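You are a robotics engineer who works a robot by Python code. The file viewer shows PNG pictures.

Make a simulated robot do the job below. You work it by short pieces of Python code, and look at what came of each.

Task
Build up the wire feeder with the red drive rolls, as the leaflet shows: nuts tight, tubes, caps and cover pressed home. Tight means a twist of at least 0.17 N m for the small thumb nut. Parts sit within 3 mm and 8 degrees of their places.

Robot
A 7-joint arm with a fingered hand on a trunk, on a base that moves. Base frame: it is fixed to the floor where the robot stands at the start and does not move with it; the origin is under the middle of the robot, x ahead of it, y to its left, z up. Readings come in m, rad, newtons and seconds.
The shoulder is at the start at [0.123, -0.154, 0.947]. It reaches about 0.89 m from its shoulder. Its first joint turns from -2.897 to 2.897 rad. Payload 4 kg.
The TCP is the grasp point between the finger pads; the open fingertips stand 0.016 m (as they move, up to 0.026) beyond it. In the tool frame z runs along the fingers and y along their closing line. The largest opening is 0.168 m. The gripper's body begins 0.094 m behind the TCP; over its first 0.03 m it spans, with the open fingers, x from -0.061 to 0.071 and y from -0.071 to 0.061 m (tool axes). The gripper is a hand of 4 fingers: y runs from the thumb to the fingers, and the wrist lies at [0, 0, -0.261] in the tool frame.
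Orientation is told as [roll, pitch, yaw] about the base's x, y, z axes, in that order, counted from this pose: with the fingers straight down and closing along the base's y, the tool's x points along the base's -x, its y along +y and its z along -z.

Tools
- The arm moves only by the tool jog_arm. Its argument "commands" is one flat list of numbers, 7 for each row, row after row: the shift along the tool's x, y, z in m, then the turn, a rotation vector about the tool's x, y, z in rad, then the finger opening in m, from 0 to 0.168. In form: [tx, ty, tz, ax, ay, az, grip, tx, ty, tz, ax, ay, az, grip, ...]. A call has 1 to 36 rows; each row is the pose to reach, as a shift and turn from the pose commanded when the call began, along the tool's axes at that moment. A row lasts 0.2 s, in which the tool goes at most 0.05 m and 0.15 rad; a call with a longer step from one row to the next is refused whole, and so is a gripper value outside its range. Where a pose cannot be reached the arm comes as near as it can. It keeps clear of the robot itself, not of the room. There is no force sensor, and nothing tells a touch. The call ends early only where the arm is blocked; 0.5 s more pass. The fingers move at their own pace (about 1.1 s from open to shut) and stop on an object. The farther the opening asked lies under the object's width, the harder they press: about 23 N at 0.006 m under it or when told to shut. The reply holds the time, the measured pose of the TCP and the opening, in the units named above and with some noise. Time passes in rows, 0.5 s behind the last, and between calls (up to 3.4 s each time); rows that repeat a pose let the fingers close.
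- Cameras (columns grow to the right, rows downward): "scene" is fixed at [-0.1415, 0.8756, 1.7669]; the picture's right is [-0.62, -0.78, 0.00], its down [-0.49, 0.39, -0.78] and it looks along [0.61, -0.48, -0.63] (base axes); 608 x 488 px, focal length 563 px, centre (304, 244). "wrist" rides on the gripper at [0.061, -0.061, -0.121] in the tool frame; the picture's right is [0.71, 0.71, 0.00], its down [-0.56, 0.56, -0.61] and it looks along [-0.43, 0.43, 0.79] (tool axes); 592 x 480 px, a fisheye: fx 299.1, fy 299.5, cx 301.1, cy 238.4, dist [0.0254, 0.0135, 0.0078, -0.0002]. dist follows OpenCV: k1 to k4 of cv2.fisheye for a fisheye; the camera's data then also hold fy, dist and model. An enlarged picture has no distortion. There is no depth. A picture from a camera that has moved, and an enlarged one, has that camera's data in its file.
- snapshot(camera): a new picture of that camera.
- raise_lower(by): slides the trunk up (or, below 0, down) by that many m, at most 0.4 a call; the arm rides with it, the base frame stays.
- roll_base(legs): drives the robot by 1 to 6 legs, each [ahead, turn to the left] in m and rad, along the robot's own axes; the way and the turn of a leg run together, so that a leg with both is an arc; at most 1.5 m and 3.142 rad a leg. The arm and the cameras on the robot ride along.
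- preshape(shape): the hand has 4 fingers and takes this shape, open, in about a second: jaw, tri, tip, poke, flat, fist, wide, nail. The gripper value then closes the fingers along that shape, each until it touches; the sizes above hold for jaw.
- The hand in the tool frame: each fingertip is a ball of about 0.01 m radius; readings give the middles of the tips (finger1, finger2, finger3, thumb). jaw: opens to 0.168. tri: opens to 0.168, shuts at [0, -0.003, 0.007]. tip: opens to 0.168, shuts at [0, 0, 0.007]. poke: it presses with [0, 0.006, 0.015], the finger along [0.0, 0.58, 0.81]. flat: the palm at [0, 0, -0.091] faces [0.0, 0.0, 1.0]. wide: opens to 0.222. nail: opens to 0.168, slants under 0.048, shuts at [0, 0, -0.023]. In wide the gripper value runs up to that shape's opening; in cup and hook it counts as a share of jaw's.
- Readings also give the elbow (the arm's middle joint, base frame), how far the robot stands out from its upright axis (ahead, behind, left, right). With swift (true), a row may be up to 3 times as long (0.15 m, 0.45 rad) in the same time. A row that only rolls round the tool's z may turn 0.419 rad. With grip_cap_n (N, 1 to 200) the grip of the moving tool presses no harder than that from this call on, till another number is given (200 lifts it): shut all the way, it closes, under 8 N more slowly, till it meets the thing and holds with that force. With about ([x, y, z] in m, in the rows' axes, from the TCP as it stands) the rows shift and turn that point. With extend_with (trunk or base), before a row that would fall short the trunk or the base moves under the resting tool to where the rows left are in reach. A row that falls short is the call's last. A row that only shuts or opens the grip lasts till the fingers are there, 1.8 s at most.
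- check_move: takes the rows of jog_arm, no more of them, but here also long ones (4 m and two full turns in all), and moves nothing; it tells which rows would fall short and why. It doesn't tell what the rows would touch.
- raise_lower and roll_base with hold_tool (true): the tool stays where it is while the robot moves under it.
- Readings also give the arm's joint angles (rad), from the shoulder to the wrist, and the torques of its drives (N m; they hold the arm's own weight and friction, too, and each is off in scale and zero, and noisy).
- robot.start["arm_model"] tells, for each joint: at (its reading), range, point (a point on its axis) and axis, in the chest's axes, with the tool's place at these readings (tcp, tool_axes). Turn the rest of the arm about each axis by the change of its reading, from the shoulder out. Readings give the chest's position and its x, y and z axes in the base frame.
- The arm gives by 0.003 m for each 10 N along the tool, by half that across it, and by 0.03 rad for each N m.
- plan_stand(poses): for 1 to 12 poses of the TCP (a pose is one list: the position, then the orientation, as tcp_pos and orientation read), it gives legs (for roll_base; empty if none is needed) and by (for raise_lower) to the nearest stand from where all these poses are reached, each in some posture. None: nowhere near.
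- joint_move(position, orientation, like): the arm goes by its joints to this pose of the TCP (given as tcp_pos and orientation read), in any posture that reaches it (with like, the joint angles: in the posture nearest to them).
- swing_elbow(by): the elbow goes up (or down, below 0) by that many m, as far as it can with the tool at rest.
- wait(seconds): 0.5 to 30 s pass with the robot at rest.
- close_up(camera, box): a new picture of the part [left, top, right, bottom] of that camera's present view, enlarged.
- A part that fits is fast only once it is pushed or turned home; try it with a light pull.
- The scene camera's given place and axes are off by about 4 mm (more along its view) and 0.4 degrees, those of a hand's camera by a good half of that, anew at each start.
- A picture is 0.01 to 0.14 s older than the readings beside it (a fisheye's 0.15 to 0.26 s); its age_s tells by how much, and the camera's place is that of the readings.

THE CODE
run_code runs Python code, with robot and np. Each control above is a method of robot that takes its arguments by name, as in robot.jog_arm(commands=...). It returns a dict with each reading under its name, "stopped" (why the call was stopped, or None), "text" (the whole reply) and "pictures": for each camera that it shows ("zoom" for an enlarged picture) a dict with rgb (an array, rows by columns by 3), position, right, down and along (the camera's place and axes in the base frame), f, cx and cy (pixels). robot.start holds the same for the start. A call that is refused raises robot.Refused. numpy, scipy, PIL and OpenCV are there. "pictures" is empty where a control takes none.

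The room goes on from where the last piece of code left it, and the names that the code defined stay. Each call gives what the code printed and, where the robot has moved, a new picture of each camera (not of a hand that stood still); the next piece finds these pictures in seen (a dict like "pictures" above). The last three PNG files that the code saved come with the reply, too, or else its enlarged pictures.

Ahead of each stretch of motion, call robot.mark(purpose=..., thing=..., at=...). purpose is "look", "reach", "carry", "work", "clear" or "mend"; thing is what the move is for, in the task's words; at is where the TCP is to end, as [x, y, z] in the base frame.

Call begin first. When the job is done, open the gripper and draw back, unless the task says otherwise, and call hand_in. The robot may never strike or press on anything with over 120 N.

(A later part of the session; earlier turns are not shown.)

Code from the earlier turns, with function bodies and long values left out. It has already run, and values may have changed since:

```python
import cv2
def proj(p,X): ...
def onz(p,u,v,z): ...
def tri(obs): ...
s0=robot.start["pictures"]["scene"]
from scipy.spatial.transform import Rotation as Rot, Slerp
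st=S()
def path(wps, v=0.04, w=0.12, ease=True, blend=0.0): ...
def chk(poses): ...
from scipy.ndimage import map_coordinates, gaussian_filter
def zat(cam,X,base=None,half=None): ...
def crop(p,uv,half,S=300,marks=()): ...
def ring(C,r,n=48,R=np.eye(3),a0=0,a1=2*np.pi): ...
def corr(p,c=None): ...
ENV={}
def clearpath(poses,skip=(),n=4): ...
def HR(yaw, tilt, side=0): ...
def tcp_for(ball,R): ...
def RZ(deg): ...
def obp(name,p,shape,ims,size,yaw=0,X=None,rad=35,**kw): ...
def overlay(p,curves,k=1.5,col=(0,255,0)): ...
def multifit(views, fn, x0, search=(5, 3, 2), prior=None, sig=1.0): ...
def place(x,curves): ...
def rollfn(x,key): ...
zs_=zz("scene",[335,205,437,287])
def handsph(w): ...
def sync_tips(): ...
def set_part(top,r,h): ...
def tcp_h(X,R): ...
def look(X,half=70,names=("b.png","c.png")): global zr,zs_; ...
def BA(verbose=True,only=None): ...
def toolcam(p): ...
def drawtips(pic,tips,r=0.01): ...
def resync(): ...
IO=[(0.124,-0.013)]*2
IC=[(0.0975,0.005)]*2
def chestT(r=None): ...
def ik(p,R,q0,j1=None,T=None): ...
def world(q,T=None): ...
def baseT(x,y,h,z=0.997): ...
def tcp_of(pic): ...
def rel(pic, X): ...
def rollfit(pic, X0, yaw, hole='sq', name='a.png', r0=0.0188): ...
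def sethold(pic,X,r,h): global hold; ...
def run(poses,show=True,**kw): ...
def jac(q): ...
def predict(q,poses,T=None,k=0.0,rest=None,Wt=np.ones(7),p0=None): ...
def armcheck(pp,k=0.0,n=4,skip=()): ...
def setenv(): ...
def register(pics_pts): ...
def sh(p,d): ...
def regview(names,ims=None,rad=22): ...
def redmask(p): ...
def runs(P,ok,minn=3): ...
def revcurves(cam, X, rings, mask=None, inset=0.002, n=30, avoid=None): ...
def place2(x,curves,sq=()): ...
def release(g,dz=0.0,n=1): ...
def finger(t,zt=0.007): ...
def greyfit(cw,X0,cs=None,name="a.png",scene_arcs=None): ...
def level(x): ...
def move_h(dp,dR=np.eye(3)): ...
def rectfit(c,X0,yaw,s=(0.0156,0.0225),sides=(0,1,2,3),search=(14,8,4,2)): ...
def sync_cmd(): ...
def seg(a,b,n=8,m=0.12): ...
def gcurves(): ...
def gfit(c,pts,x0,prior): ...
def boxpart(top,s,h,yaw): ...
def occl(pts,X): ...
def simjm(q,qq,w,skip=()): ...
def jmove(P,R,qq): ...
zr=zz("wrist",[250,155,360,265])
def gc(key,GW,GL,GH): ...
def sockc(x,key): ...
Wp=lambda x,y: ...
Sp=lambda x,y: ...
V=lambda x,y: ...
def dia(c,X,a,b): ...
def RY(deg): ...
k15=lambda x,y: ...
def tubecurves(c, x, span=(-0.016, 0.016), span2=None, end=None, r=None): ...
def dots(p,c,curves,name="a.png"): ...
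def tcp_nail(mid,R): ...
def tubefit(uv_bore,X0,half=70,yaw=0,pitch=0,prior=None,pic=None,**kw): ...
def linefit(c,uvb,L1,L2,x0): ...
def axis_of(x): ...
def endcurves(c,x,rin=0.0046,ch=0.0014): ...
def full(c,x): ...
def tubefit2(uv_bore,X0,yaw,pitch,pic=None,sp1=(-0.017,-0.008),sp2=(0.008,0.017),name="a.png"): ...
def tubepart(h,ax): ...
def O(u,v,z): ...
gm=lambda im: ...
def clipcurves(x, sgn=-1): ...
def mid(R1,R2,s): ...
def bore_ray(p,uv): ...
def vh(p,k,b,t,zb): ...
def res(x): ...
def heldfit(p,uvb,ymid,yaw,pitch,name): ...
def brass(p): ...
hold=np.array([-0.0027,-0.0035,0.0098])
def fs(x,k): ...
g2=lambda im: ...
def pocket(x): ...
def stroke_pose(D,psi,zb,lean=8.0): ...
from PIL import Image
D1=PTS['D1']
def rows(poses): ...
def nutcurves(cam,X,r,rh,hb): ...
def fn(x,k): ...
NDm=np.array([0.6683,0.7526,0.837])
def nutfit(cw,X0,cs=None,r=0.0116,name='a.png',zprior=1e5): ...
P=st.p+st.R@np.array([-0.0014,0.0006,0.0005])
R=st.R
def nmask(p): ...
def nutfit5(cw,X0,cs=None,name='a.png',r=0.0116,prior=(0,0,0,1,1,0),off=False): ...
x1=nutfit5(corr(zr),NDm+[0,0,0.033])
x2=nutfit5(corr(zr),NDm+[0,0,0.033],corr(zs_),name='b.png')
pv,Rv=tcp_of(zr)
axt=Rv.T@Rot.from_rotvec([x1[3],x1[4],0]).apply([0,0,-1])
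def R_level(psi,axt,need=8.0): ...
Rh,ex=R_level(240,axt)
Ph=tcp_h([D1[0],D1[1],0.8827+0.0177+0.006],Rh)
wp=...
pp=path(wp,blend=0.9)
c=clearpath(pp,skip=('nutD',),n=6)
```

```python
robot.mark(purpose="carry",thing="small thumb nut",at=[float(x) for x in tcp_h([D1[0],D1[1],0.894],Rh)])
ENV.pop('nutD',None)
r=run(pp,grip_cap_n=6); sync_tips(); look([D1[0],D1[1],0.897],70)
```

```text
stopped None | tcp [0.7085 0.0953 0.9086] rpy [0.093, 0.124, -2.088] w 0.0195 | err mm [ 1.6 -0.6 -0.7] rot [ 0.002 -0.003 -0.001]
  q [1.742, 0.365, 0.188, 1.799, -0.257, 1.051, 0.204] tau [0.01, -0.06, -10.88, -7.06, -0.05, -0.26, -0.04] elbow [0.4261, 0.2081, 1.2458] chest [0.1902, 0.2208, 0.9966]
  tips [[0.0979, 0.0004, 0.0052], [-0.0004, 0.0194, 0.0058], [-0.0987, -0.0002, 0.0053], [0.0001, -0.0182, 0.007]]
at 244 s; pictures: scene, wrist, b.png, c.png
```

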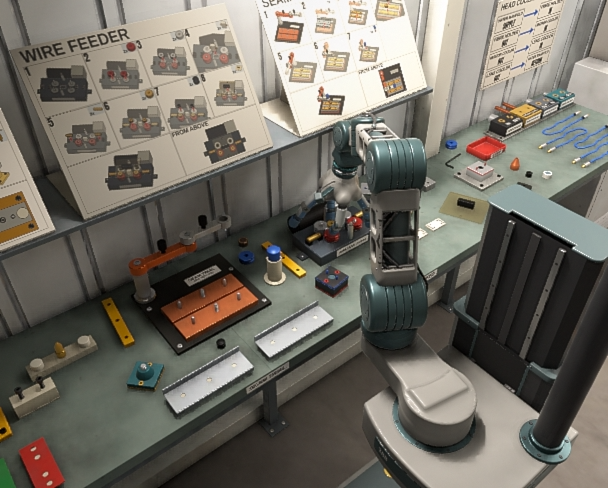

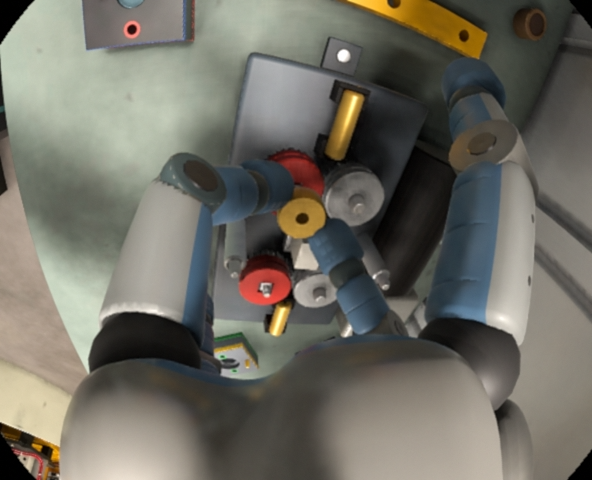

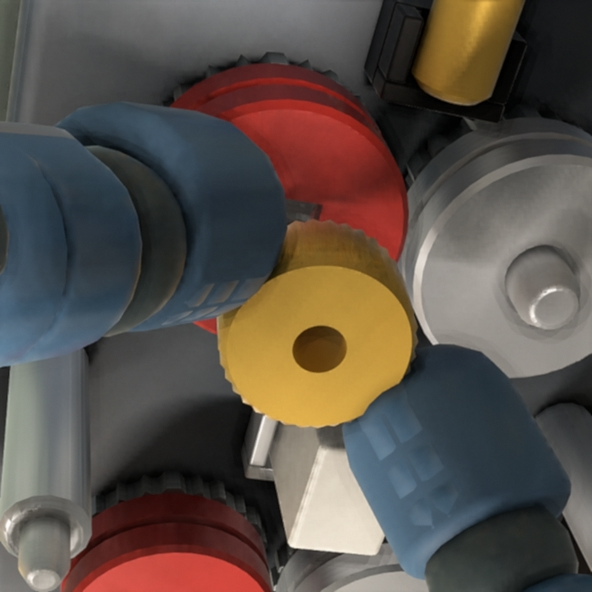

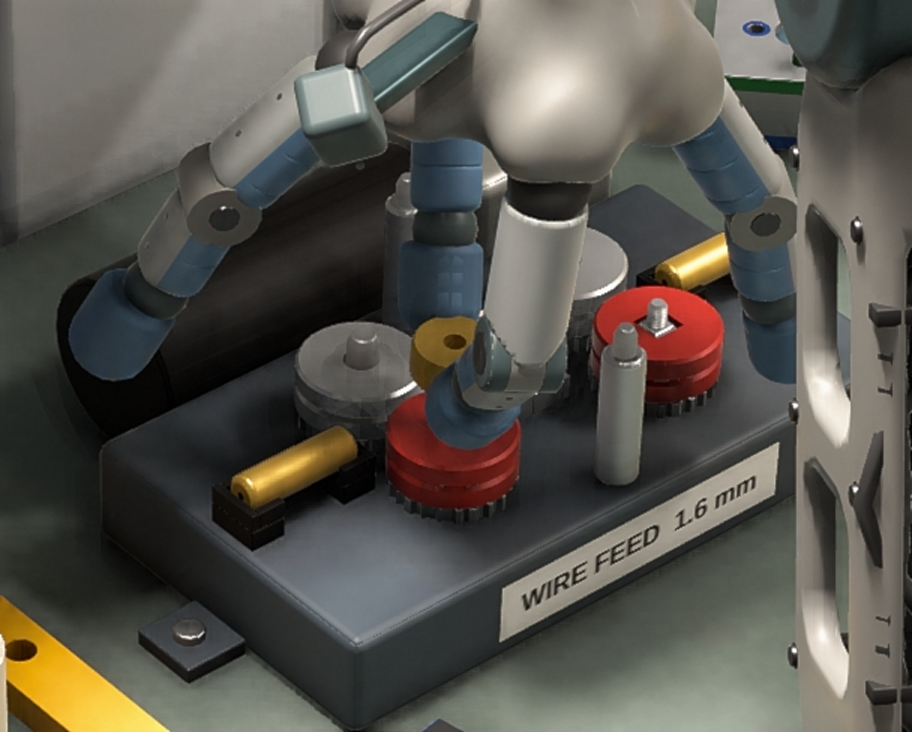

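```python
ims=[]; d=regview(['P1','P2','D2','PF','PB'],ims)
Image.fromarray(np.hstack([cv2.resize(i,(240,240)) for i in ims])).save('c.png')
cw=sh(zr,d); pv,Rv=tcp_of(zr); X0=pv+Rv@hold+d
x1=nutfit5(cw,X0)
cs=corr(zs_); uv=obp("h",cs,"ring",[],0.0033,X=x1[:3],add=False,rad=15); uw=proj(cw,x1[:3])[0]
print('stereo',tri([(cw,*uw),(cs,*uv)]))
bot=x1[:3]+Rot.from_rotvec([x1[3],x1[4],0]).apply([0,0,-0.0177]); print('bottom',bot,'D1',D1,'hold now',Rv.T@(x1[:3]-d-pv),'dv',st.p-pv)
```

```text
shift mm [-0.49  0.64 -0.21] res px [1.5, 0.4, 1.9, 1.9, 1.9]
h [0.7089 0.0965 0.9057] size 0.0034 yaw 0.0 e 0.38
fit [0.7087 0.0967 0.9061] [-0.6 -2.9] 0.14
h [0.7078 0.0976 0.9061] size 0.0033 yaw 0.0 e 0.19
stereo (array([0.7093, 0.096 , 0.9045]), [0.0002, 0.0002])
bottom [0.7096 0.0965 0.8884] D1 [0.7078 0.0964 0.8825] hold now [ 0.0007 -0.      0.0026] dv [-0.0017  0.0006  0.0005]
at 244 s; pictures: c.png, a.png
```

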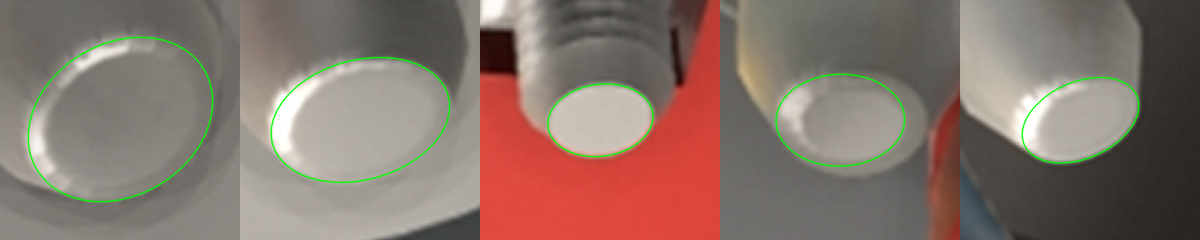

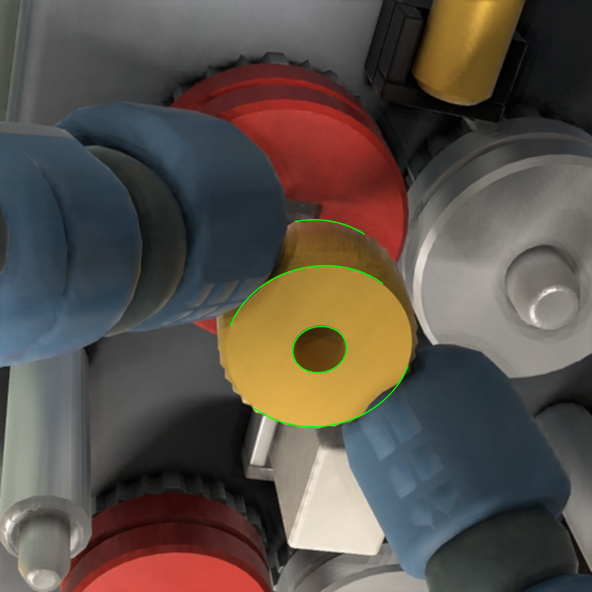

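```python
sethold(zr,x1[:3]-d,0.012,0.0177)
P=st.p+[-0.0018,0.0001,0]; R=st.R
pp=[(P+[0,0,-dz],R,0) for dz in (0.0015,0.0035,0.0055,0.0075,0.0095,0.0105)]
r=run(pp); sync_tips(); look([D1[0],D1[1],0.892],70)
def nutstate(names,X0=None,scene=True):
    ims=[]; d=regview(names,ims); cw=sh(zr,d); pv,Rv=tcp_of(zr)
    x=nutfit5(cw,pv+Rv@hold+d if X0 is None else np.array(X0))
    bot=x[:3]+Rot.from_rotvec([x[3],x[4],0]).apply([0,0,-0.0177]); print('bottom',np.round(bot,4),'in hand',np.round(Rv.T@(x[:3]-d-pv),4),'dv',np.round(st.p-pv,4),'dv reg',np.round(st.p-pv-d,4))
    return x,d
x1,d=nutstate(['P1','P2','D2','PF'])
```

```text
hold [ 0.0007 -0.      0.0026]
stopped None | tcp [0.7054 0.0972 0.9   ] rpy [0.097, 0.123, -2.087] w 0.0195 | err mm [0.3 1.2 1.2] rot [-0.001 -0.005 -0.   ]
  q [1.738, 0.37, 0.188, 1.831, -0.243, 1.018, 0.187] tau [0.49, -0.1, -9.74, -6.47, -0.05, -0.07, -0.07] elbow [0.4261, 0.2081, 1.2458] chest [0.1901, 0.2209, 0.9966]
  tips [[0.0979, 0.0004, 0.0052], [-0.0004, 0.0194, 0.0058], [-0.0987, -0.0002, 0.0053], [0.0001, -0.0182, 0.007]]
shift mm [ 0.44 -0.27  1.48] res px [1.6, 0.9, 1.9, 1.9]
h [0.7067 0.0964 0.8976] size 0.0034 yaw 0.0 e 0.5
fit [0.7067 0.0963 0.8975] [ 0.3 -4.4] 0.17
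bottom [0.7081 0.0964 0.8799] in hand [0.0008 0.     0.0028] dv [-0.0004  0.0003  0.0002] dv reg [-0.0008  0.0006 -0.0013]
at 245 s; pictures: scene, wrist, b.png, c.png, a.png
```

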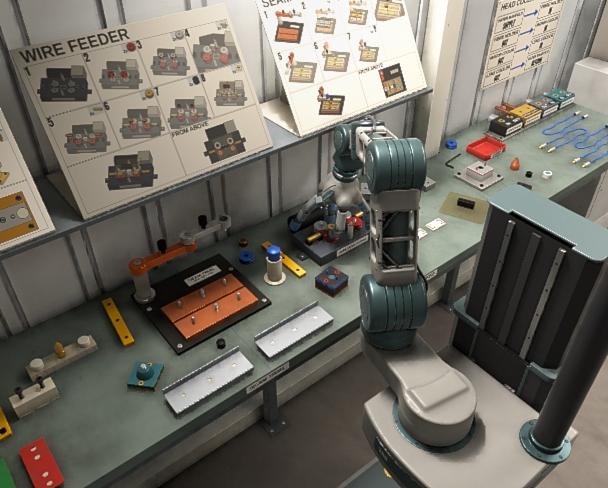

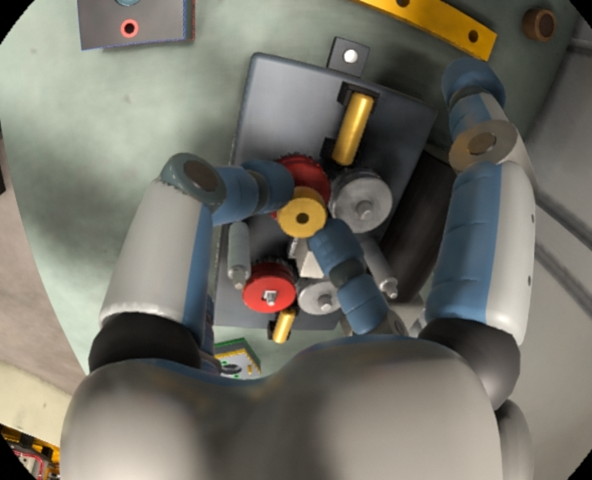

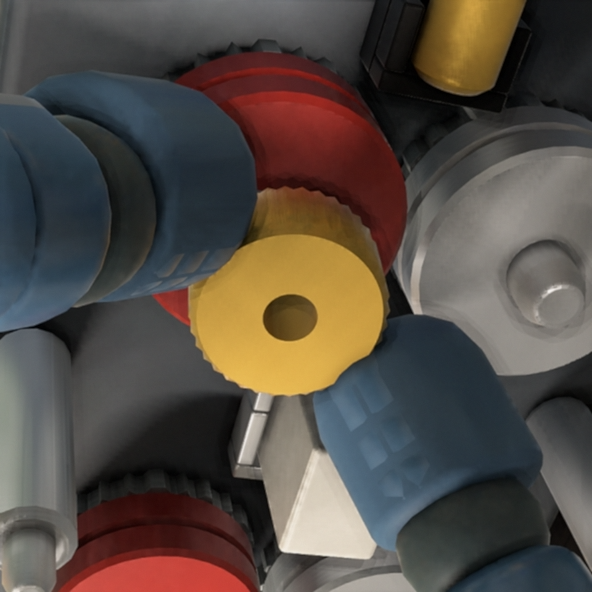

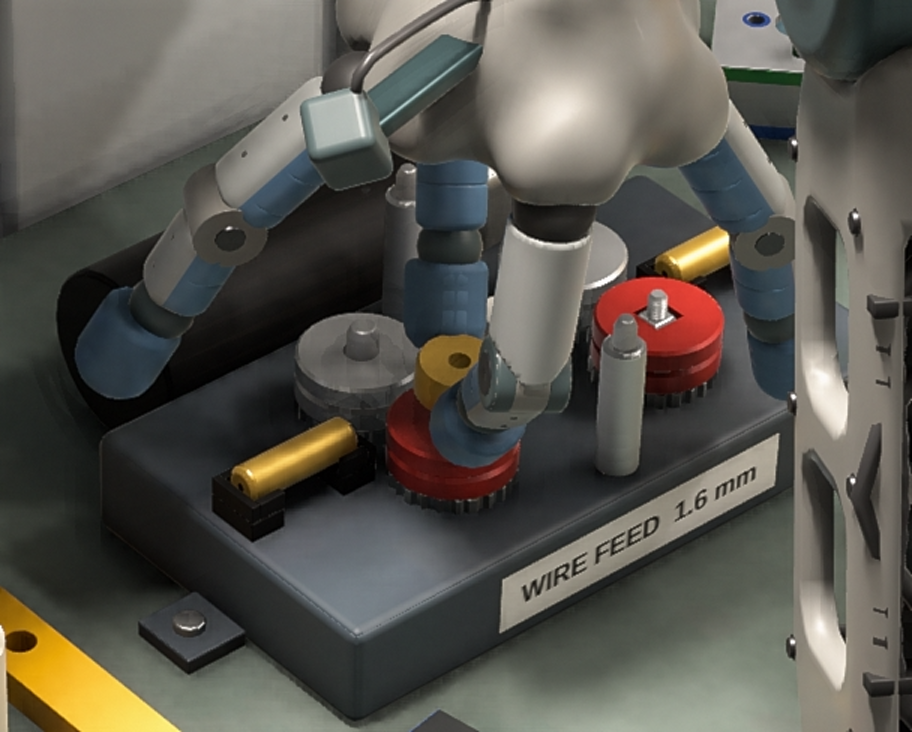

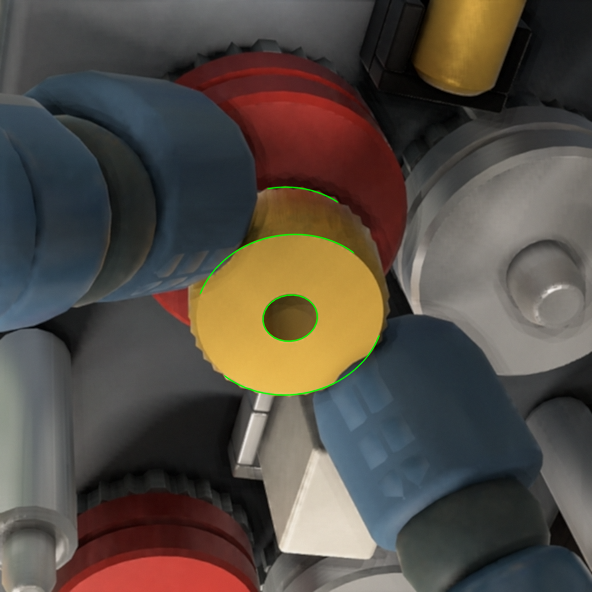

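```python
B=st.p+st.R@hold+[0.001,0,-0.0177]; dR=RY(0.7); R=dR@st.R; P=B+dR@(st.p-B)
pp=[(P+[0,0,-dz],R,0) for dz in (0.0015,0.003,0.0045)]
print(clearpath(pp,skip=('D1','rollD1')))
r=run(pp); sync_tips(); look([D1[0],D1[1],0.889],70)
x1,d=nutstate(['P1','P2','D2','PF'])
```

```text
[(5.1, 'rollP1', 'f2', 2), (5.9, 'shelf', 'wrist', 0), (6.1, 'guide', 'f2', 2), (8.8, 'P1', 'f2', 2)]
stopped None | tcp [0.7064 0.096  0.8987] rpy [0.089, 0.116, -2.087] w 0.0201 | err mm [ 1.1 -0.   4.4] rot [-0.003 -0.007  0.001]
  q [1.737, 0.367, 0.199, 1.822, -0.23, 1.021, 0.18] tau [1.1, 0.66, -7.52, -4.09, 0.39, 0.52, -0.07] elbow [0.4294, 0.2049, 1.248] chest [0.19, 0.221, 0.9967]
  tips [[0.0979, 0.0004, 0.0052], [-0.0002, 0.0205, 0.0063], [-0.0987, -0.0002, 0.0053], [0.0002, -0.018, 0.0064]]
shift mm [ 0.58  1.05 -0.96] res px [4.2, 2.0, 1.6, 2.8]
h [0.7083 0.0956 0.8947] size 0.0034 yaw 0.0 e 0.02
fit [0.7079 0.0961 0.8957] [0.4 0.8] 0.14
bottom [0.7077 0.0962 0.878 ] in hand [0.0012 0.0013 0.0018] dv [-0.0001  0.0014 -0.0038] dv reg [-0.0007  0.0004 -0.0029]
at 246 s; pictures: scene, wrist, b.png, c.png, a.png
```

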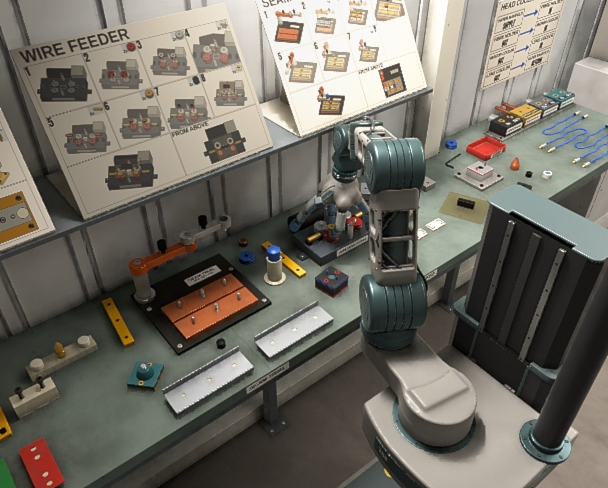

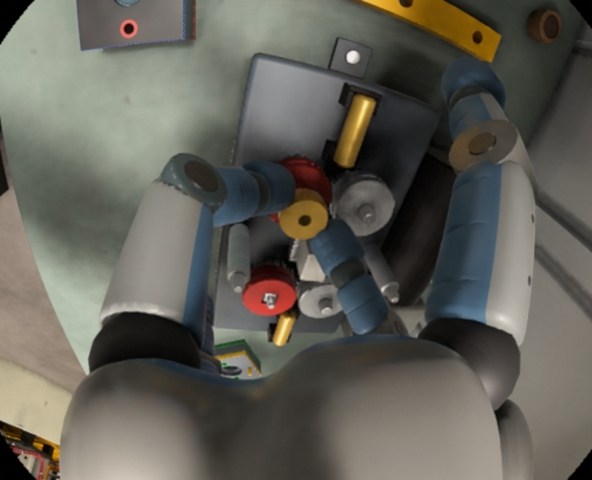

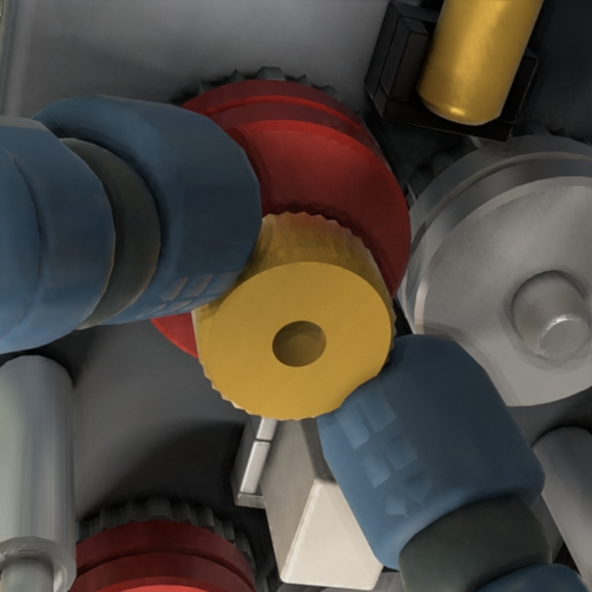

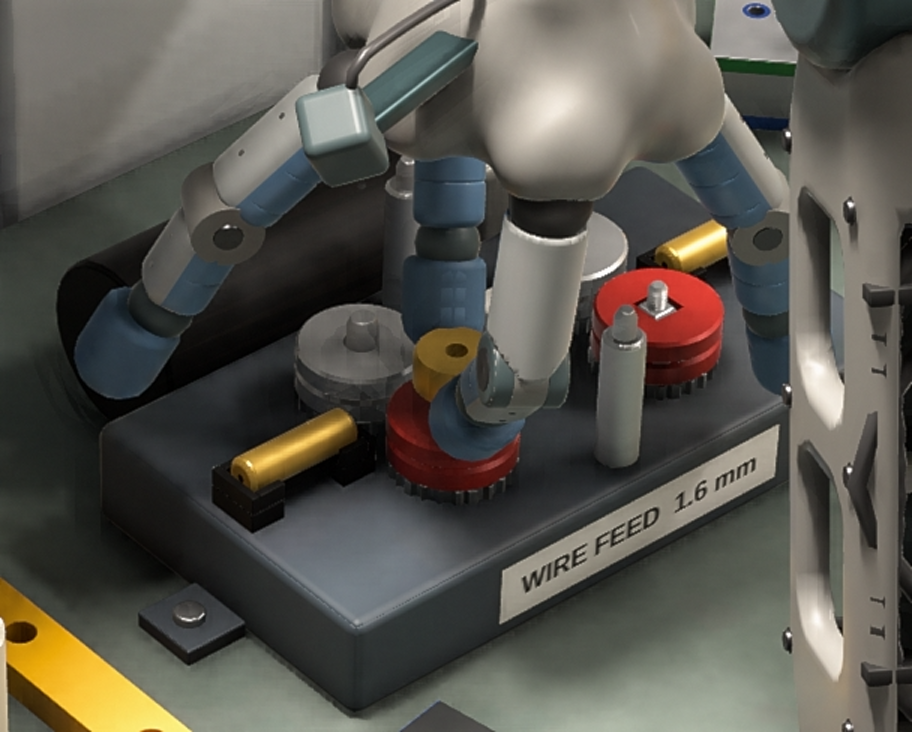

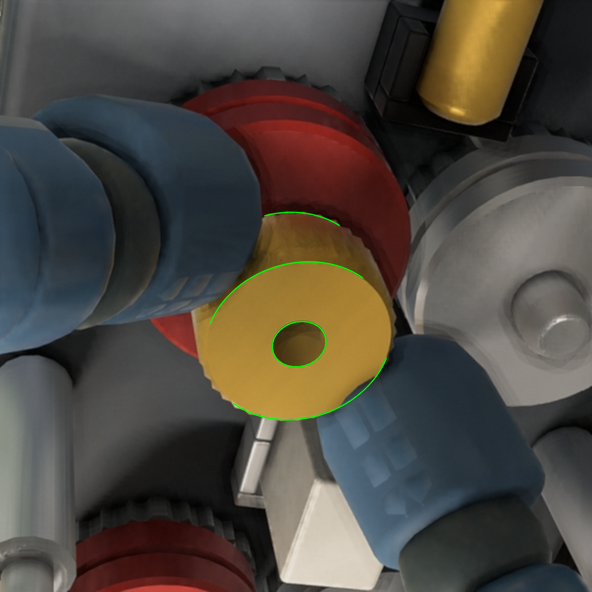

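```python
def lean_fix(R,need=7.5):
    lx=np.degrees(np.arcsin(R[0,2])); return RY(-max(0,need-lx))@R
AX=np.array([D1[0],D1[1],0.0]); R0_=st.R.copy()
ball0=st.p+st.R[:,2]*0.007; print('ball cmd',ball0)
pp=[]
angs=np.array([3,10,18,26,34,42,50,58,64,68])
for i,a in enumerate(angs):
    R=lean_fix(RZ(-a)@R0_); s=min(1,(i+1)/4)
    b=ball0*(1-s)+np.array([D1[0]-0.0003,D1[1],ball0[2]+0.0018])*s
    pp.append((tcp_for(b,R),R,0))
st.part=None
print(clearpath(pp,skip=('D1','rollD1')), pp[-1][0])
robot.mark(purpose="work",thing="small thumb nut",at=[float(x) for x in pp[-1][0]])
zprev=zr
r=run(pp,grip_cap_n=10); sync_tips(); look([D1[0],D1[1],0.889],70)
x1,d=nutstate(['P2','D2','PF'],X0=[D1[0],D1[1],0.895])
```

```text
ball cmd [0.7062 0.0965 0.8874]
[(0.3, 'guide', 'f2', 4), (5.3, 'rollP1', 'f2', 0), (5.5, 'shelf', 'wrist', 6), (5.8, 'postF', 'f2', 9)] [0.7066 0.0971 0.8961]
stopped None | tcp [0.7074 0.0974 0.8964] rpy [0.077, 0.145, 3.004] w 0.0206 | err mm [0.8 0.3 0.3] rot [ 0.    -0.002 -0.003]
  q [1.508, 0.527, 0.188, 1.838, 0.045, 0.955, 1.197] tau [0.33, 0.08, -8.44, -5.52, 0.21, -0.04, 0.05] elbow [0.4333, 0.2519, 1.249] chest [0.1899, 0.221, 0.9966]
  tips [[0.0971, -0.001, 0.0054], [0.0001, 0.0181, 0.0059], [-0.0987, -0.0002, 0.0053], [-0.0003, -0.0189, 0.0061]]
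shift mm [ 0.77 -1.12 -0.19] res px [2.3, 1.3, 1.4]
h [0.7079 0.0959 0.895 ] size 0.0034 yaw 0.0 e 0.05
fit [0.7082 0.0962 0.8956] [ 0.8 -0.4] 0.12
bottom [0.7083 0.0964 0.8779] in hand [0.0011 0.0006 0.0013] dv [ 0.0004 -0.0011 -0.0008] dv reg [-0.0004  0.     -0.0006]
at 248 s; pictures: scene, wrist, b.png, c.png, a.png
```

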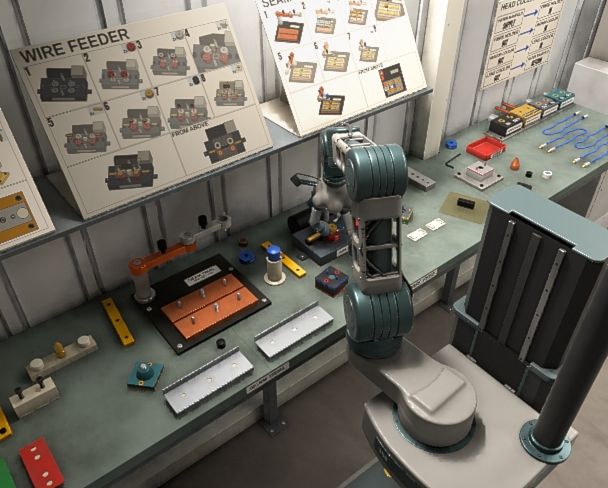

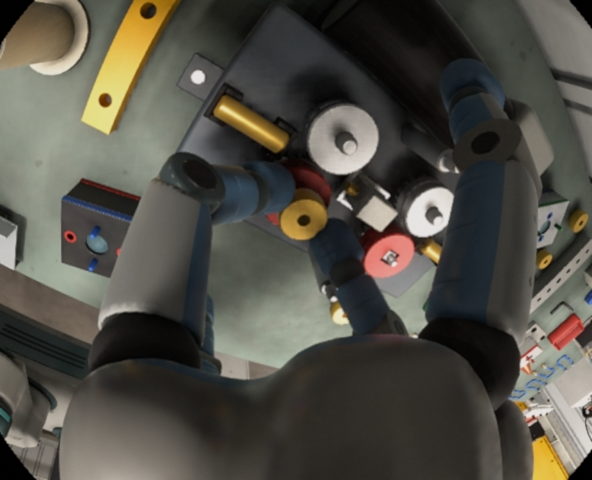

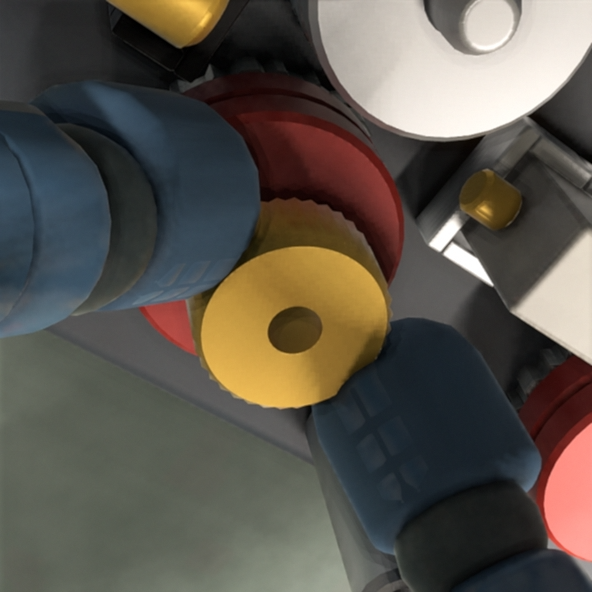

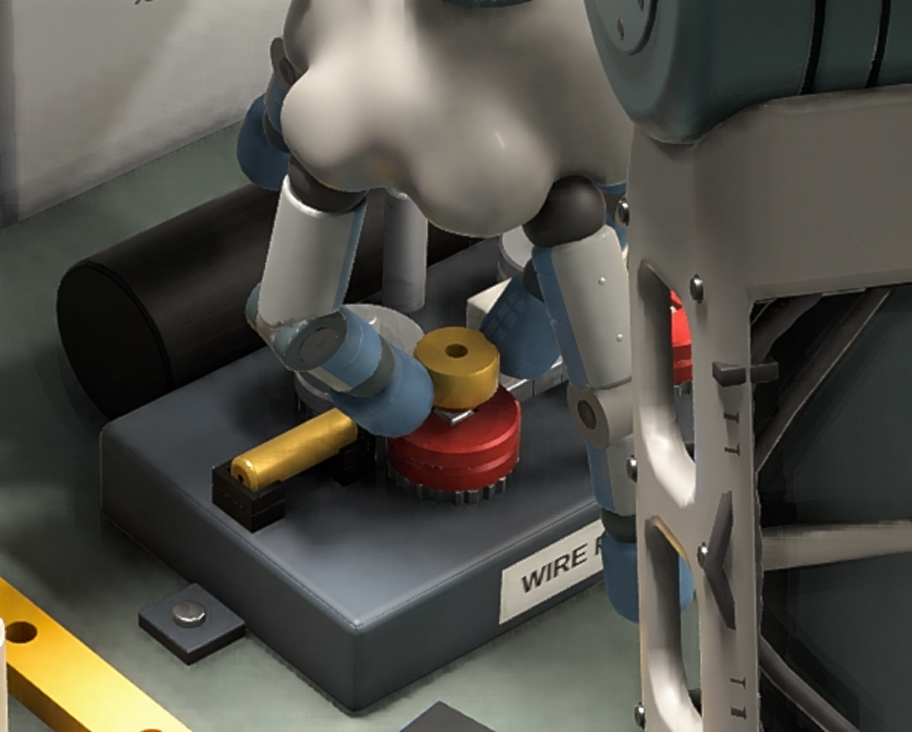

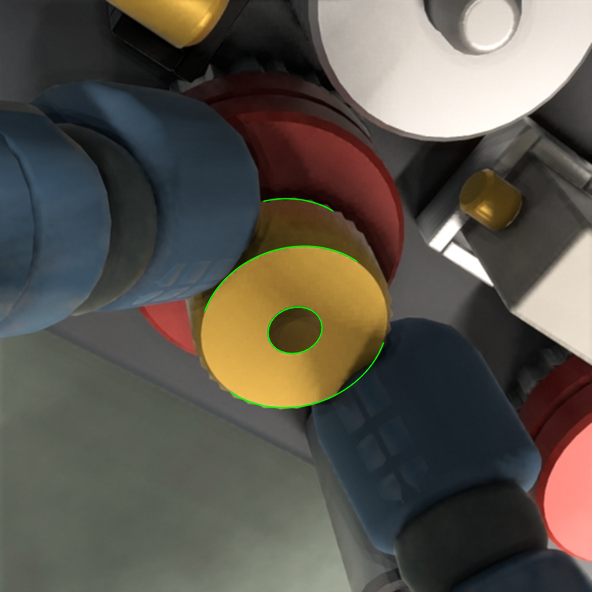

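```python
HOLES=[]
def holez(D,z0=0.895):
    import io,contextlib
    o=[]
    for i in range(3):
        c=corr(zat('scene',[D[0],D[1],0.889],corr(s0)))
        x,e=multifit([(c,0,1)],lambda x,k:[ring([x[0],x[1],x[2]],0.0033,40)],[D[0],D[1],z0],search=(5,3,2),prior=[0,0,1e5],sig=1.0)
        uv=proj(c,x)[0]; zs=np.linspace(0.885,0.905,2001); U=proj(c,np.c_[np.full(2001,D[0]),np.full(2001,D[1]),zs]); k=np.argmin(np.linalg.norm(U-uv,axis=1))
        o.append((zs[k],np.linalg.norm(U[k]-uv),e))
    o=np.mean(o,0); HOLES.append(o[0]); print('nut top z %.5f side px %.2f e %.2f'%tuple(o)); return o[0]
holez(D1)
def rollrows(D,a,b,zb,g,step=19,lean=7.5):
    n=int(np.ceil(abs(b-a)/step)); inc=np.ones(n+1); inc[0]=inc[-1]=0.5; s=np.cumsum(inc)/inc.sum()
    return [stroke_pose(D,a+(b-a)*t,zb,lean)+(g,) for t in s]
DD=np.array([D1[0]-0.0003,D1[1]])
p1,R1=stroke_pose(DD,184,0.891,7.5)
back=[(st.p,st.R,0.032),((st.p+p1)/2,mid(st.R,R1,0.5),0.032),(p1,R1,0.032)]+rollrows(DD,184,302,0.891,0.032,step=22)
p2,R2=stroke_pose(DD,302,0.891,7.5)
fwd=[(p2,R2,0.0)]+rollrows(DD,302,171,0.891,0.0,step=17)
st.held=0; st.idle=IO; print(clearpath(back,skip=('D1','rollD1')))
st.held=0.021; st.idle=IC; print(clearpath(back+fwd,skip=('D1','rollD1'))); print(len(back),len(fwd)); chk(back+fwd)
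```

```text
nut top z 0.89582 side px 0.19 e 0.21
[(-0.1, 'guide', 'f2', 4), (1.8, 'P1', 'f2', 7), (2.8, 'postF', 'thumb', 9), (4.8, 'pinF', 'f2', 0)]
[(-0.1, 'guide', 'f2', 4), (1.8, 'P1', 'f2', 7), (2.8, 'postF', 'thumb', 9), (4.1, 'P2', 'idle3', 9)]
10 10
20 rows: every row is in reach
fingertips at the last pose, as now bent (base frame): [[0.802, 0.081, 0.905], [0.705, 0.078, 0.892], [0.611, 0.112, 0.88], [0.71, 0.115, 0.892]]
at 248 s; pictures: scene, wrist, 773_zoom.png, 774_zoom.png, 775_zoom.png
```

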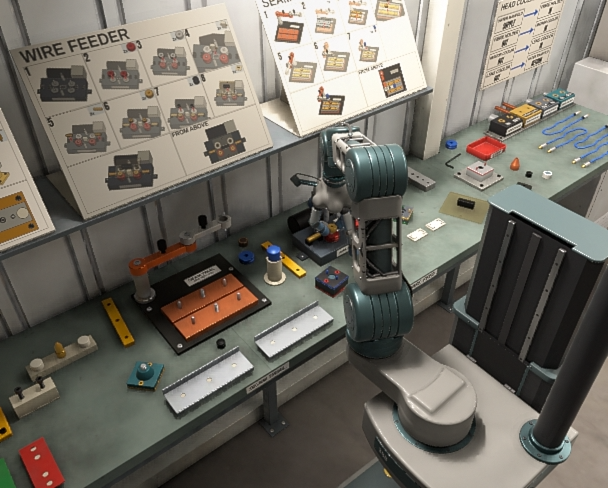

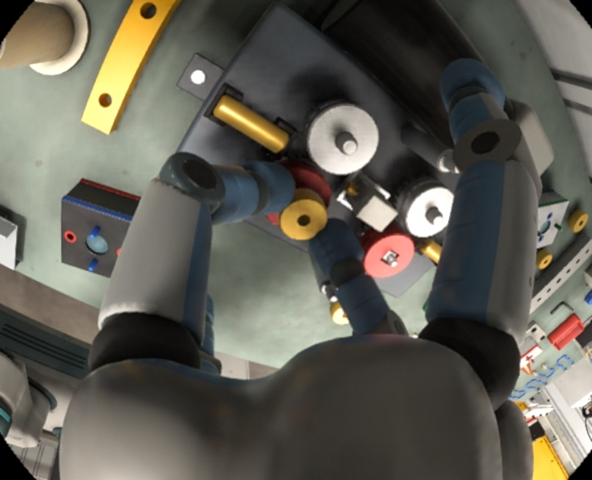

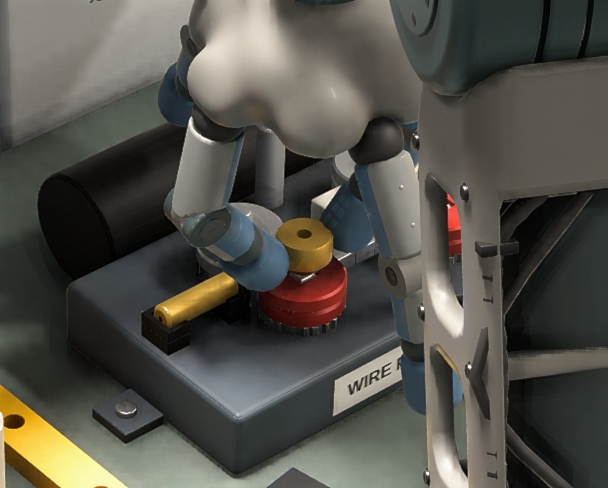

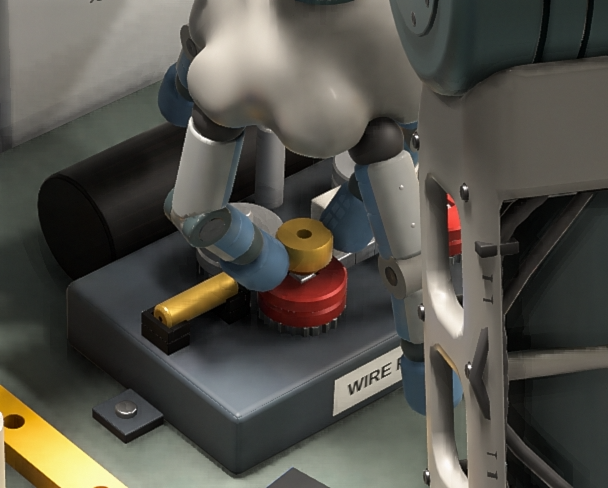

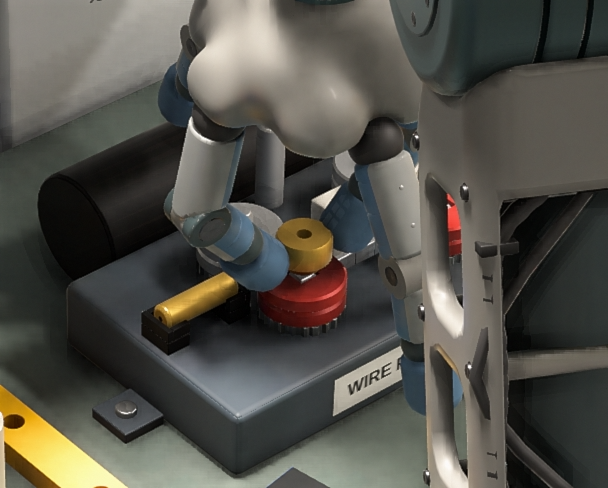

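```python
def stroke(DD,a,b,zb,cap,g=0.032,zup=0.002,lean=7.5,check=('D1','rollD1'),go_=True,step=17):
    # open, swing back from the present yaw to a, pinch, turn clockwise to b
    psi=getattr(st,'psi')
    p1,R1=stroke_pose(DD,psi+8,zb+zup,lean)
    n=int(np.ceil(Rot.from_matrix(st.R.T@R1).magnitude()/0.145))
    back=[(st.p,st.R,g)]+[(st.p+(p1-st.p)*(i+1)/n,mid(st.R,R1,(i+1)/n),g) for i in range(n)]+rollrows(DD,psi+8,a-6,zb+zup,g,step=23,lean=lean)[:-1]
    back+=[stroke_pose(DD,a-6,zb+zup,lean)+(g,),stroke_pose(DD,a,zb,lean)+(g,)]
    fwd=[stroke_pose(DD,a,zb,lean)+(0.0,)]+rollrows(DD,a,b,zb,0.0,step=step,lean=lean)
    st.held=0; st.idle=IO; c1=clearpath(back,skip=check,n=3)
    sv=(st.p,st.R,st.g); st.p,st.R,st.g=back[-1]; st.held=0.021; st.idle=IC; c2=clearpath(fwd,skip=check,n=3); st.p,st.R,st.g=sv
    print(c1,c2,len(back),len(fwd))
    if go_:
        r=run(back+fwd,grip_cap_n=cap); st.psi=b; sync_tips(); return r
st.psi=172
r=stroke(DD,301,171,0.8905,15)
look([D1[0],D1[1],0.889],70); holez(D1)
```

```text
[(1.4, 'guide', 'f2', 4), (3.1, 'P1', 'f2', 7), (3.1, 'postF', 'f2', 0)] [(0.8, 'guide', 'f2', 7), (3.6, 'P2', 'idle3', 1), (4.1, 'P1', 'f2', 3)] 10 10
stopped None | tcp [0.7079 0.0952 0.8958] rpy [-0.016, 0.13, 2.976] w 0.0238 | err mm [ 1.3 -1.2 -1.6] rot [-0.005  0.    -0.008]
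  q [1.587, 0.511, 0.211, 1.806, -0.113, 1.005, 1.297] tau [-0.13, 0.18, -11.63, -6.48, 0.01, 0.8, 0.0] elbow [0.4365, 0.2309, 1.2474] chest [0.1906, 0.2207, 0.9966]
  tips [[0.0981, 0.0001, 0.0057], [-0.0003, 0.0189, 0.0058], [-0.0974, -0.0003, 0.0046], [-0.0001, -0.0197, 0.0056]]
nut top z 0.89550 side px 0.05 e 0.21
at 254 s; pictures: scene, wrist, b.png, c.png
```

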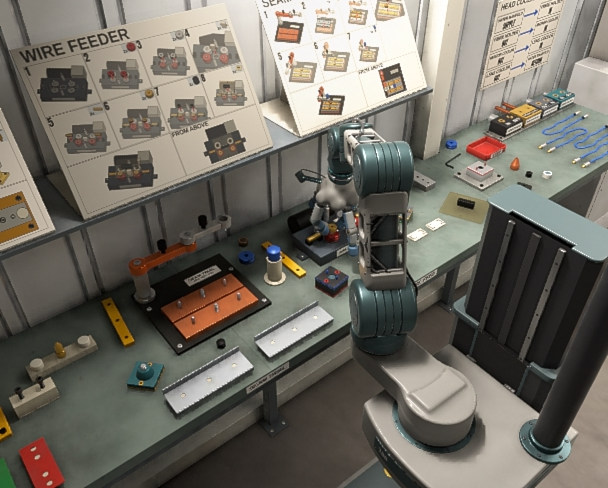

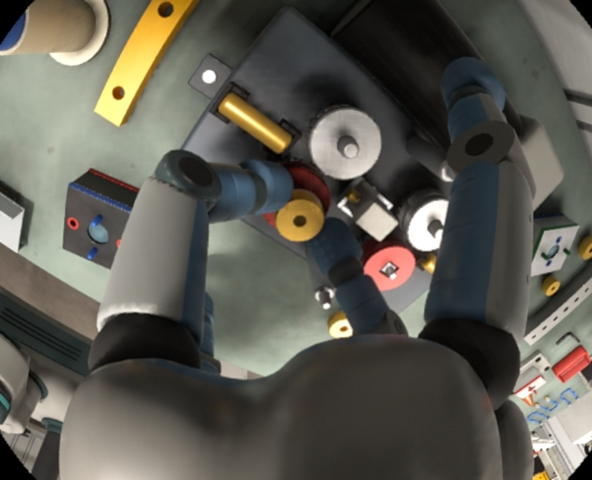

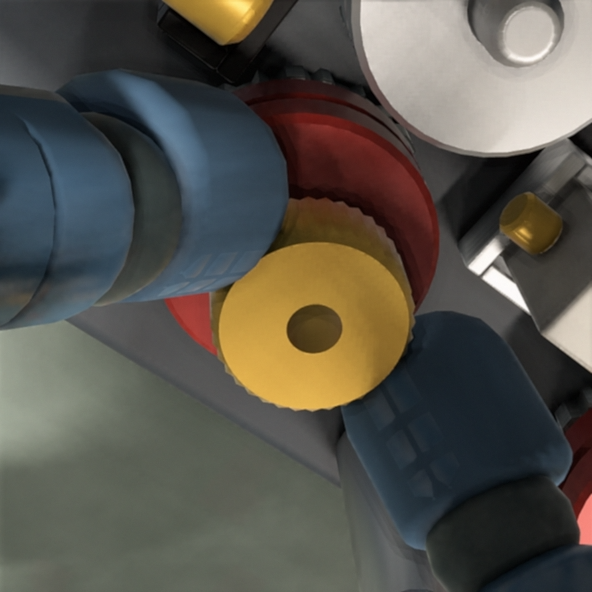

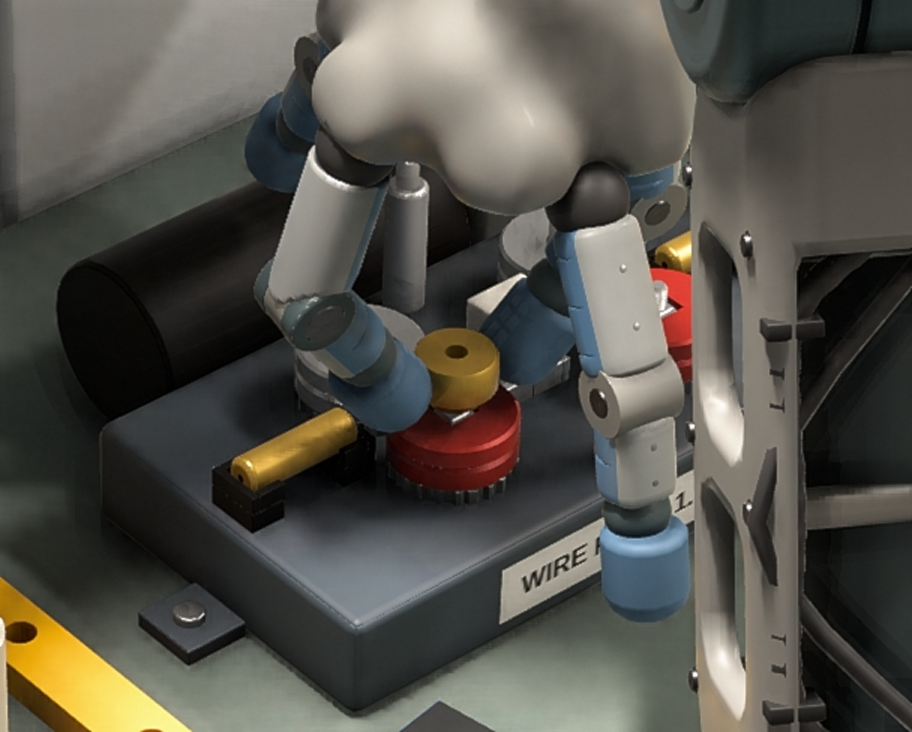

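```python
def after(D):
    r=st.last; z=holez(D,HOLES[-1]); print('   drop mm %.2f  tau7 %.2f  tips x %s'%((HOLES[-2]-z)*1e3,r['joint torques'][6],[r['fingertips'][1],r['fingertips'][3]])); return (HOLES[-2]-z)*1e3
for k in range(2):
    r=stroke(DD,301,171,0.8908,200); dz=after(D1)
    if dz<0.2 or abs(r['joint torques'][6])>0.15 or r['stopped']: break
look([D1[0],D1[1],0.889],70)
```

```text
[(1.6, 'guide', 'f2', 3), (2.4, 'postF', 'f2', 0), (3.4, 'P1', 'f2', 7)] [(1.1, 'guide', 'f2', 7), (3.9, 'P2', 'idle3', 1), (4.3, 'P1', 'f2', 3)] 10 10
stopped None | tcp [0.7081 0.096  0.8962] rpy [-0.014, 0.128, 2.976] w 0.021 | err mm [ 1.5 -0.4 -1.5] rot [-0.006  0.002 -0.008]
  q [1.574, 0.524, 0.213, 1.801, -0.113, 1.011, 1.293] tau [0.28, 0.17, -11.13, -7.46, 0.09, 0.48, 0.02] elbow [0.4356, 0.2331, 1.2452] chest [0.1905, 0.2208, 0.9963]
  tips [[0.0981, 0.0001, 0.0057], [-0.0003, 0.0189, 0.0058], [-0.1002, -0.0003, 0.0037], [-0.0004, -0.0187, 0.0063]]
nut top z 0.89516 side px 0.05 e 0.21
   drop mm 0.34  tau7 0.02  tips x [[-0.0003, 0.0189, 0.0058], [-0.0004, -0.0187, 0.0063]]
[(1.6, 'guide', 'f2', 3), (2.4, 'postF', 'f2', 0), (3.4, 'P1', 'f2', 7)] [(1.1, 'guide', 'f2', 7), (3.9, 'P2', 'idle3', 1), (4.3, 'P1', 'f2', 3)] 10 10
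stopped None | tcp [0.7076 0.096  0.8964] rpy [-0.014, 0.131, 2.979] w 0.0246 | err mm [ 1.  -0.4 -1.3] rot [-0.007 -0.001 -0.005]
  q [1.559, 0.548, 0.215, 1.801, -0.117, 1.005, 1.285] tau [0.64, -0.37, -12.48, -8.91, -0.06, -0.76, 0.0] elbow [0.4347, 0.2339, 1.2435] chest [0.1903, 0.2208, 0.997]
  tips [[0.0967, 0.0009, 0.0052], [-0.0001, 0.018, 0.005], [-0.0965, 0.0005, 0.0053], [-0.0002, -0.019, 0.0045]]
nut top z 0.89477 side px 0.14 e 0.19
   drop mm 0.39  tau7 0.00  tips x [[-0.0001, 0.018, 0.005], [-0.0002, -0.019, 0.0045]]
at 266 s; pictures: scene, wrist, b.png, c.png
```

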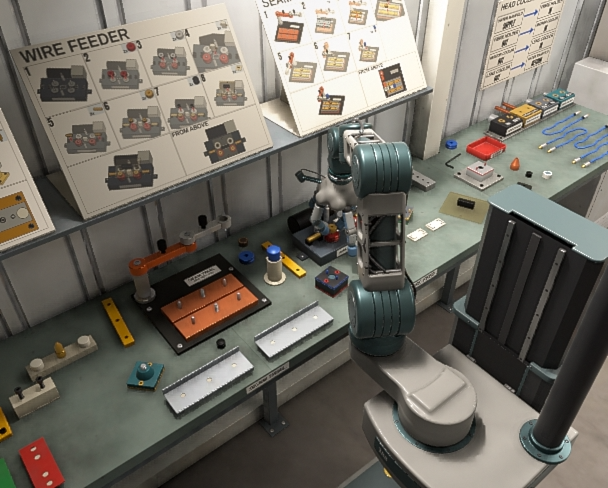

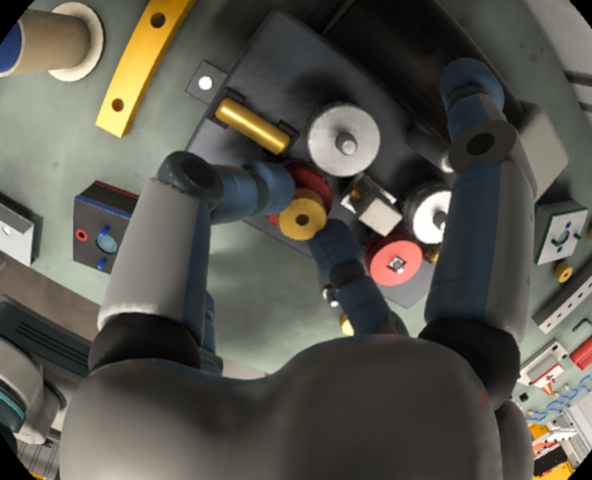

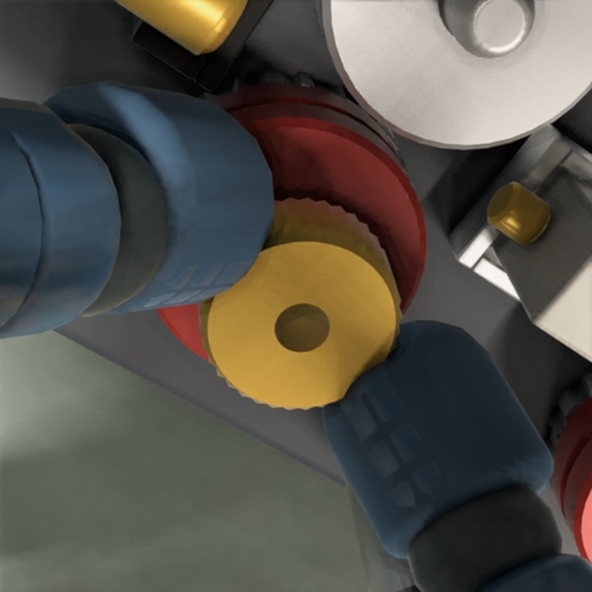

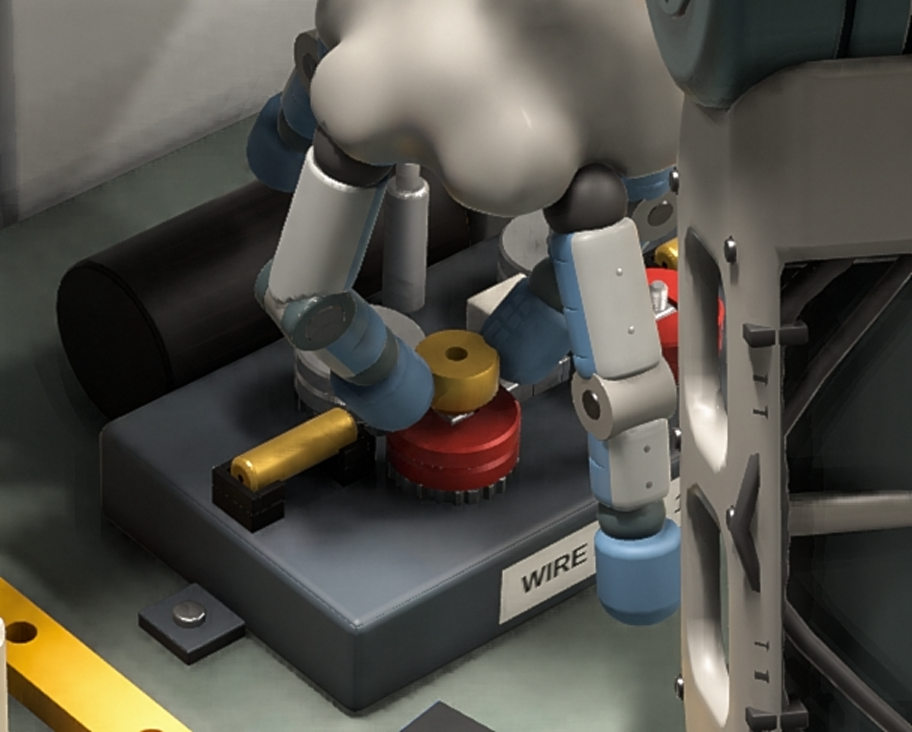

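```python
for k in range(3):
    r=stroke(DD,301,171,0.8905,200,zup=0.0028); dz=after(D1)
    if dz<0.27 or abs(r['joint torques'][6])>0.13 or r['stopped']: break
look([D1[0],D1[1],0.889],70)
```

```text
[(2.1, 'guide', 'f2', 3), (2.4, 'postF', 'f2', 0), (3.8, 'P1', 'f2', 7)] [(0.8, 'guide', 'f2', 7), (3.6, 'P2', 'idle3', 1), (4.1, 'P1', 'f2', 3)] 10 10
stopped None | tcp [0.7077 0.0948 0.8969] rpy [-0.015, 0.127, 2.979] w 0.0201 | err mm [ 1.1 -1.6 -0.5] rot [-0.005  0.003 -0.005]
  q [1.553, 0.56, 0.222, 1.791, -0.12, 1.014, 1.285] tau [0.85, 0.38, -11.7, -6.82, 0.23, 0.44, 0.03] elbow [0.4345, 0.2336, 1.247] chest [0.1907, 0.2207, 0.9964]
  tips [[0.0982, 0.0, 0.0053], [-0.0002, 0.0187, 0.006], [-0.0977, 0.0006, 0.0056], [-0.0005, -0.0186, 0.0057]]
nut top z 0.89443 side px 0.07 e 0.19
   drop mm 0.34  tau7 0.03  tips x [[-0.0002, 0.0187, 0.006], [-0.0005, -0.0186, 0.0057]]
[(2.1, 'guide', 'f2', 3), (2.4, 'postF', 'f2', 0), (3.8, 'P1', 'f2', 7)] [(0.8, 'guide', 'f2', 7), (3.6, 'P2', 'idle3', 1), (4.1, 'P1', 'f2', 3)] 10 10
stopped None | tcp [0.7072 0.0959 0.8972] rpy [-0.015, 0.13, 2.984] w 0.021 | err mm [ 0.6 -0.5 -0.2] rot [-0.006  0.     0.   ]
  q [1.562, 0.546, 0.215, 1.801, -0.119, 1.009, 1.283] tau [-0.52, -0.46, -11.06, -7.26, -0.16, 0.51, 0.02] elbow [0.4352, 0.2331, 1.2474] chest [0.1904, 0.2207, 0.9967]
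  tips [[0.0982, 0.0, 0.0053], [-0.0002, 0.0187, 0.006], [-0.0977, 0.0006, 0.0056], [-0.0005, -0.0186, 0.0057]]
nut top z 0.89407 side px 0.02 e 0.19
   drop mm 0.36  tau7 0.02  tips x [[-0.0002, 0.0187, 0.006], [-0.0005, -0.0186, 0.0057]]
[(2.1, 'guide', 'f2', 3), (2.4, 'postF', 'f2', 0), (3.8, 'P1', 'f2', 7)] [(0.8, 'guide', 'f2', 7), (3.6, 'P2', 'idle3', 1), (4.1, 'P1', 'f2', 3)] 10 10
stopped None | tcp [0.7077 0.0964 0.897 ] rpy [-0.021, 0.133, 2.981] w 0.0237 | err mm [ 1.1 -0.  -0.4] rot [-0.    -0.004 -0.002]
  q [1.55, 0.569, 0.22, 1.794, -0.133, 1.011, 1.286] tau [-0.23, -0.22, -11.83, -7.36, -0.29, 0.22, 0.02] elbow [0.4373, 0.2331, 1.2486] chest [0.1905, 0.2205, 0.9965]
  tips [[0.0982, 0.0, 0.0053], [0.0008, 0.0178, 0.0052], [-0.0977, 0.0006, 0.0056], [-0.0005, -0.0186, 0.0057]]
nut top z 0.89371 side px 0.11 e 0.19
   drop mm 0.36  tau7 0.02  tips x [[0.0008, 0.0178, 0.0052], [-0.0005, -0.0186, 0.0057]]
at 284 s; pictures: scene, wrist, b.png, c.png
```

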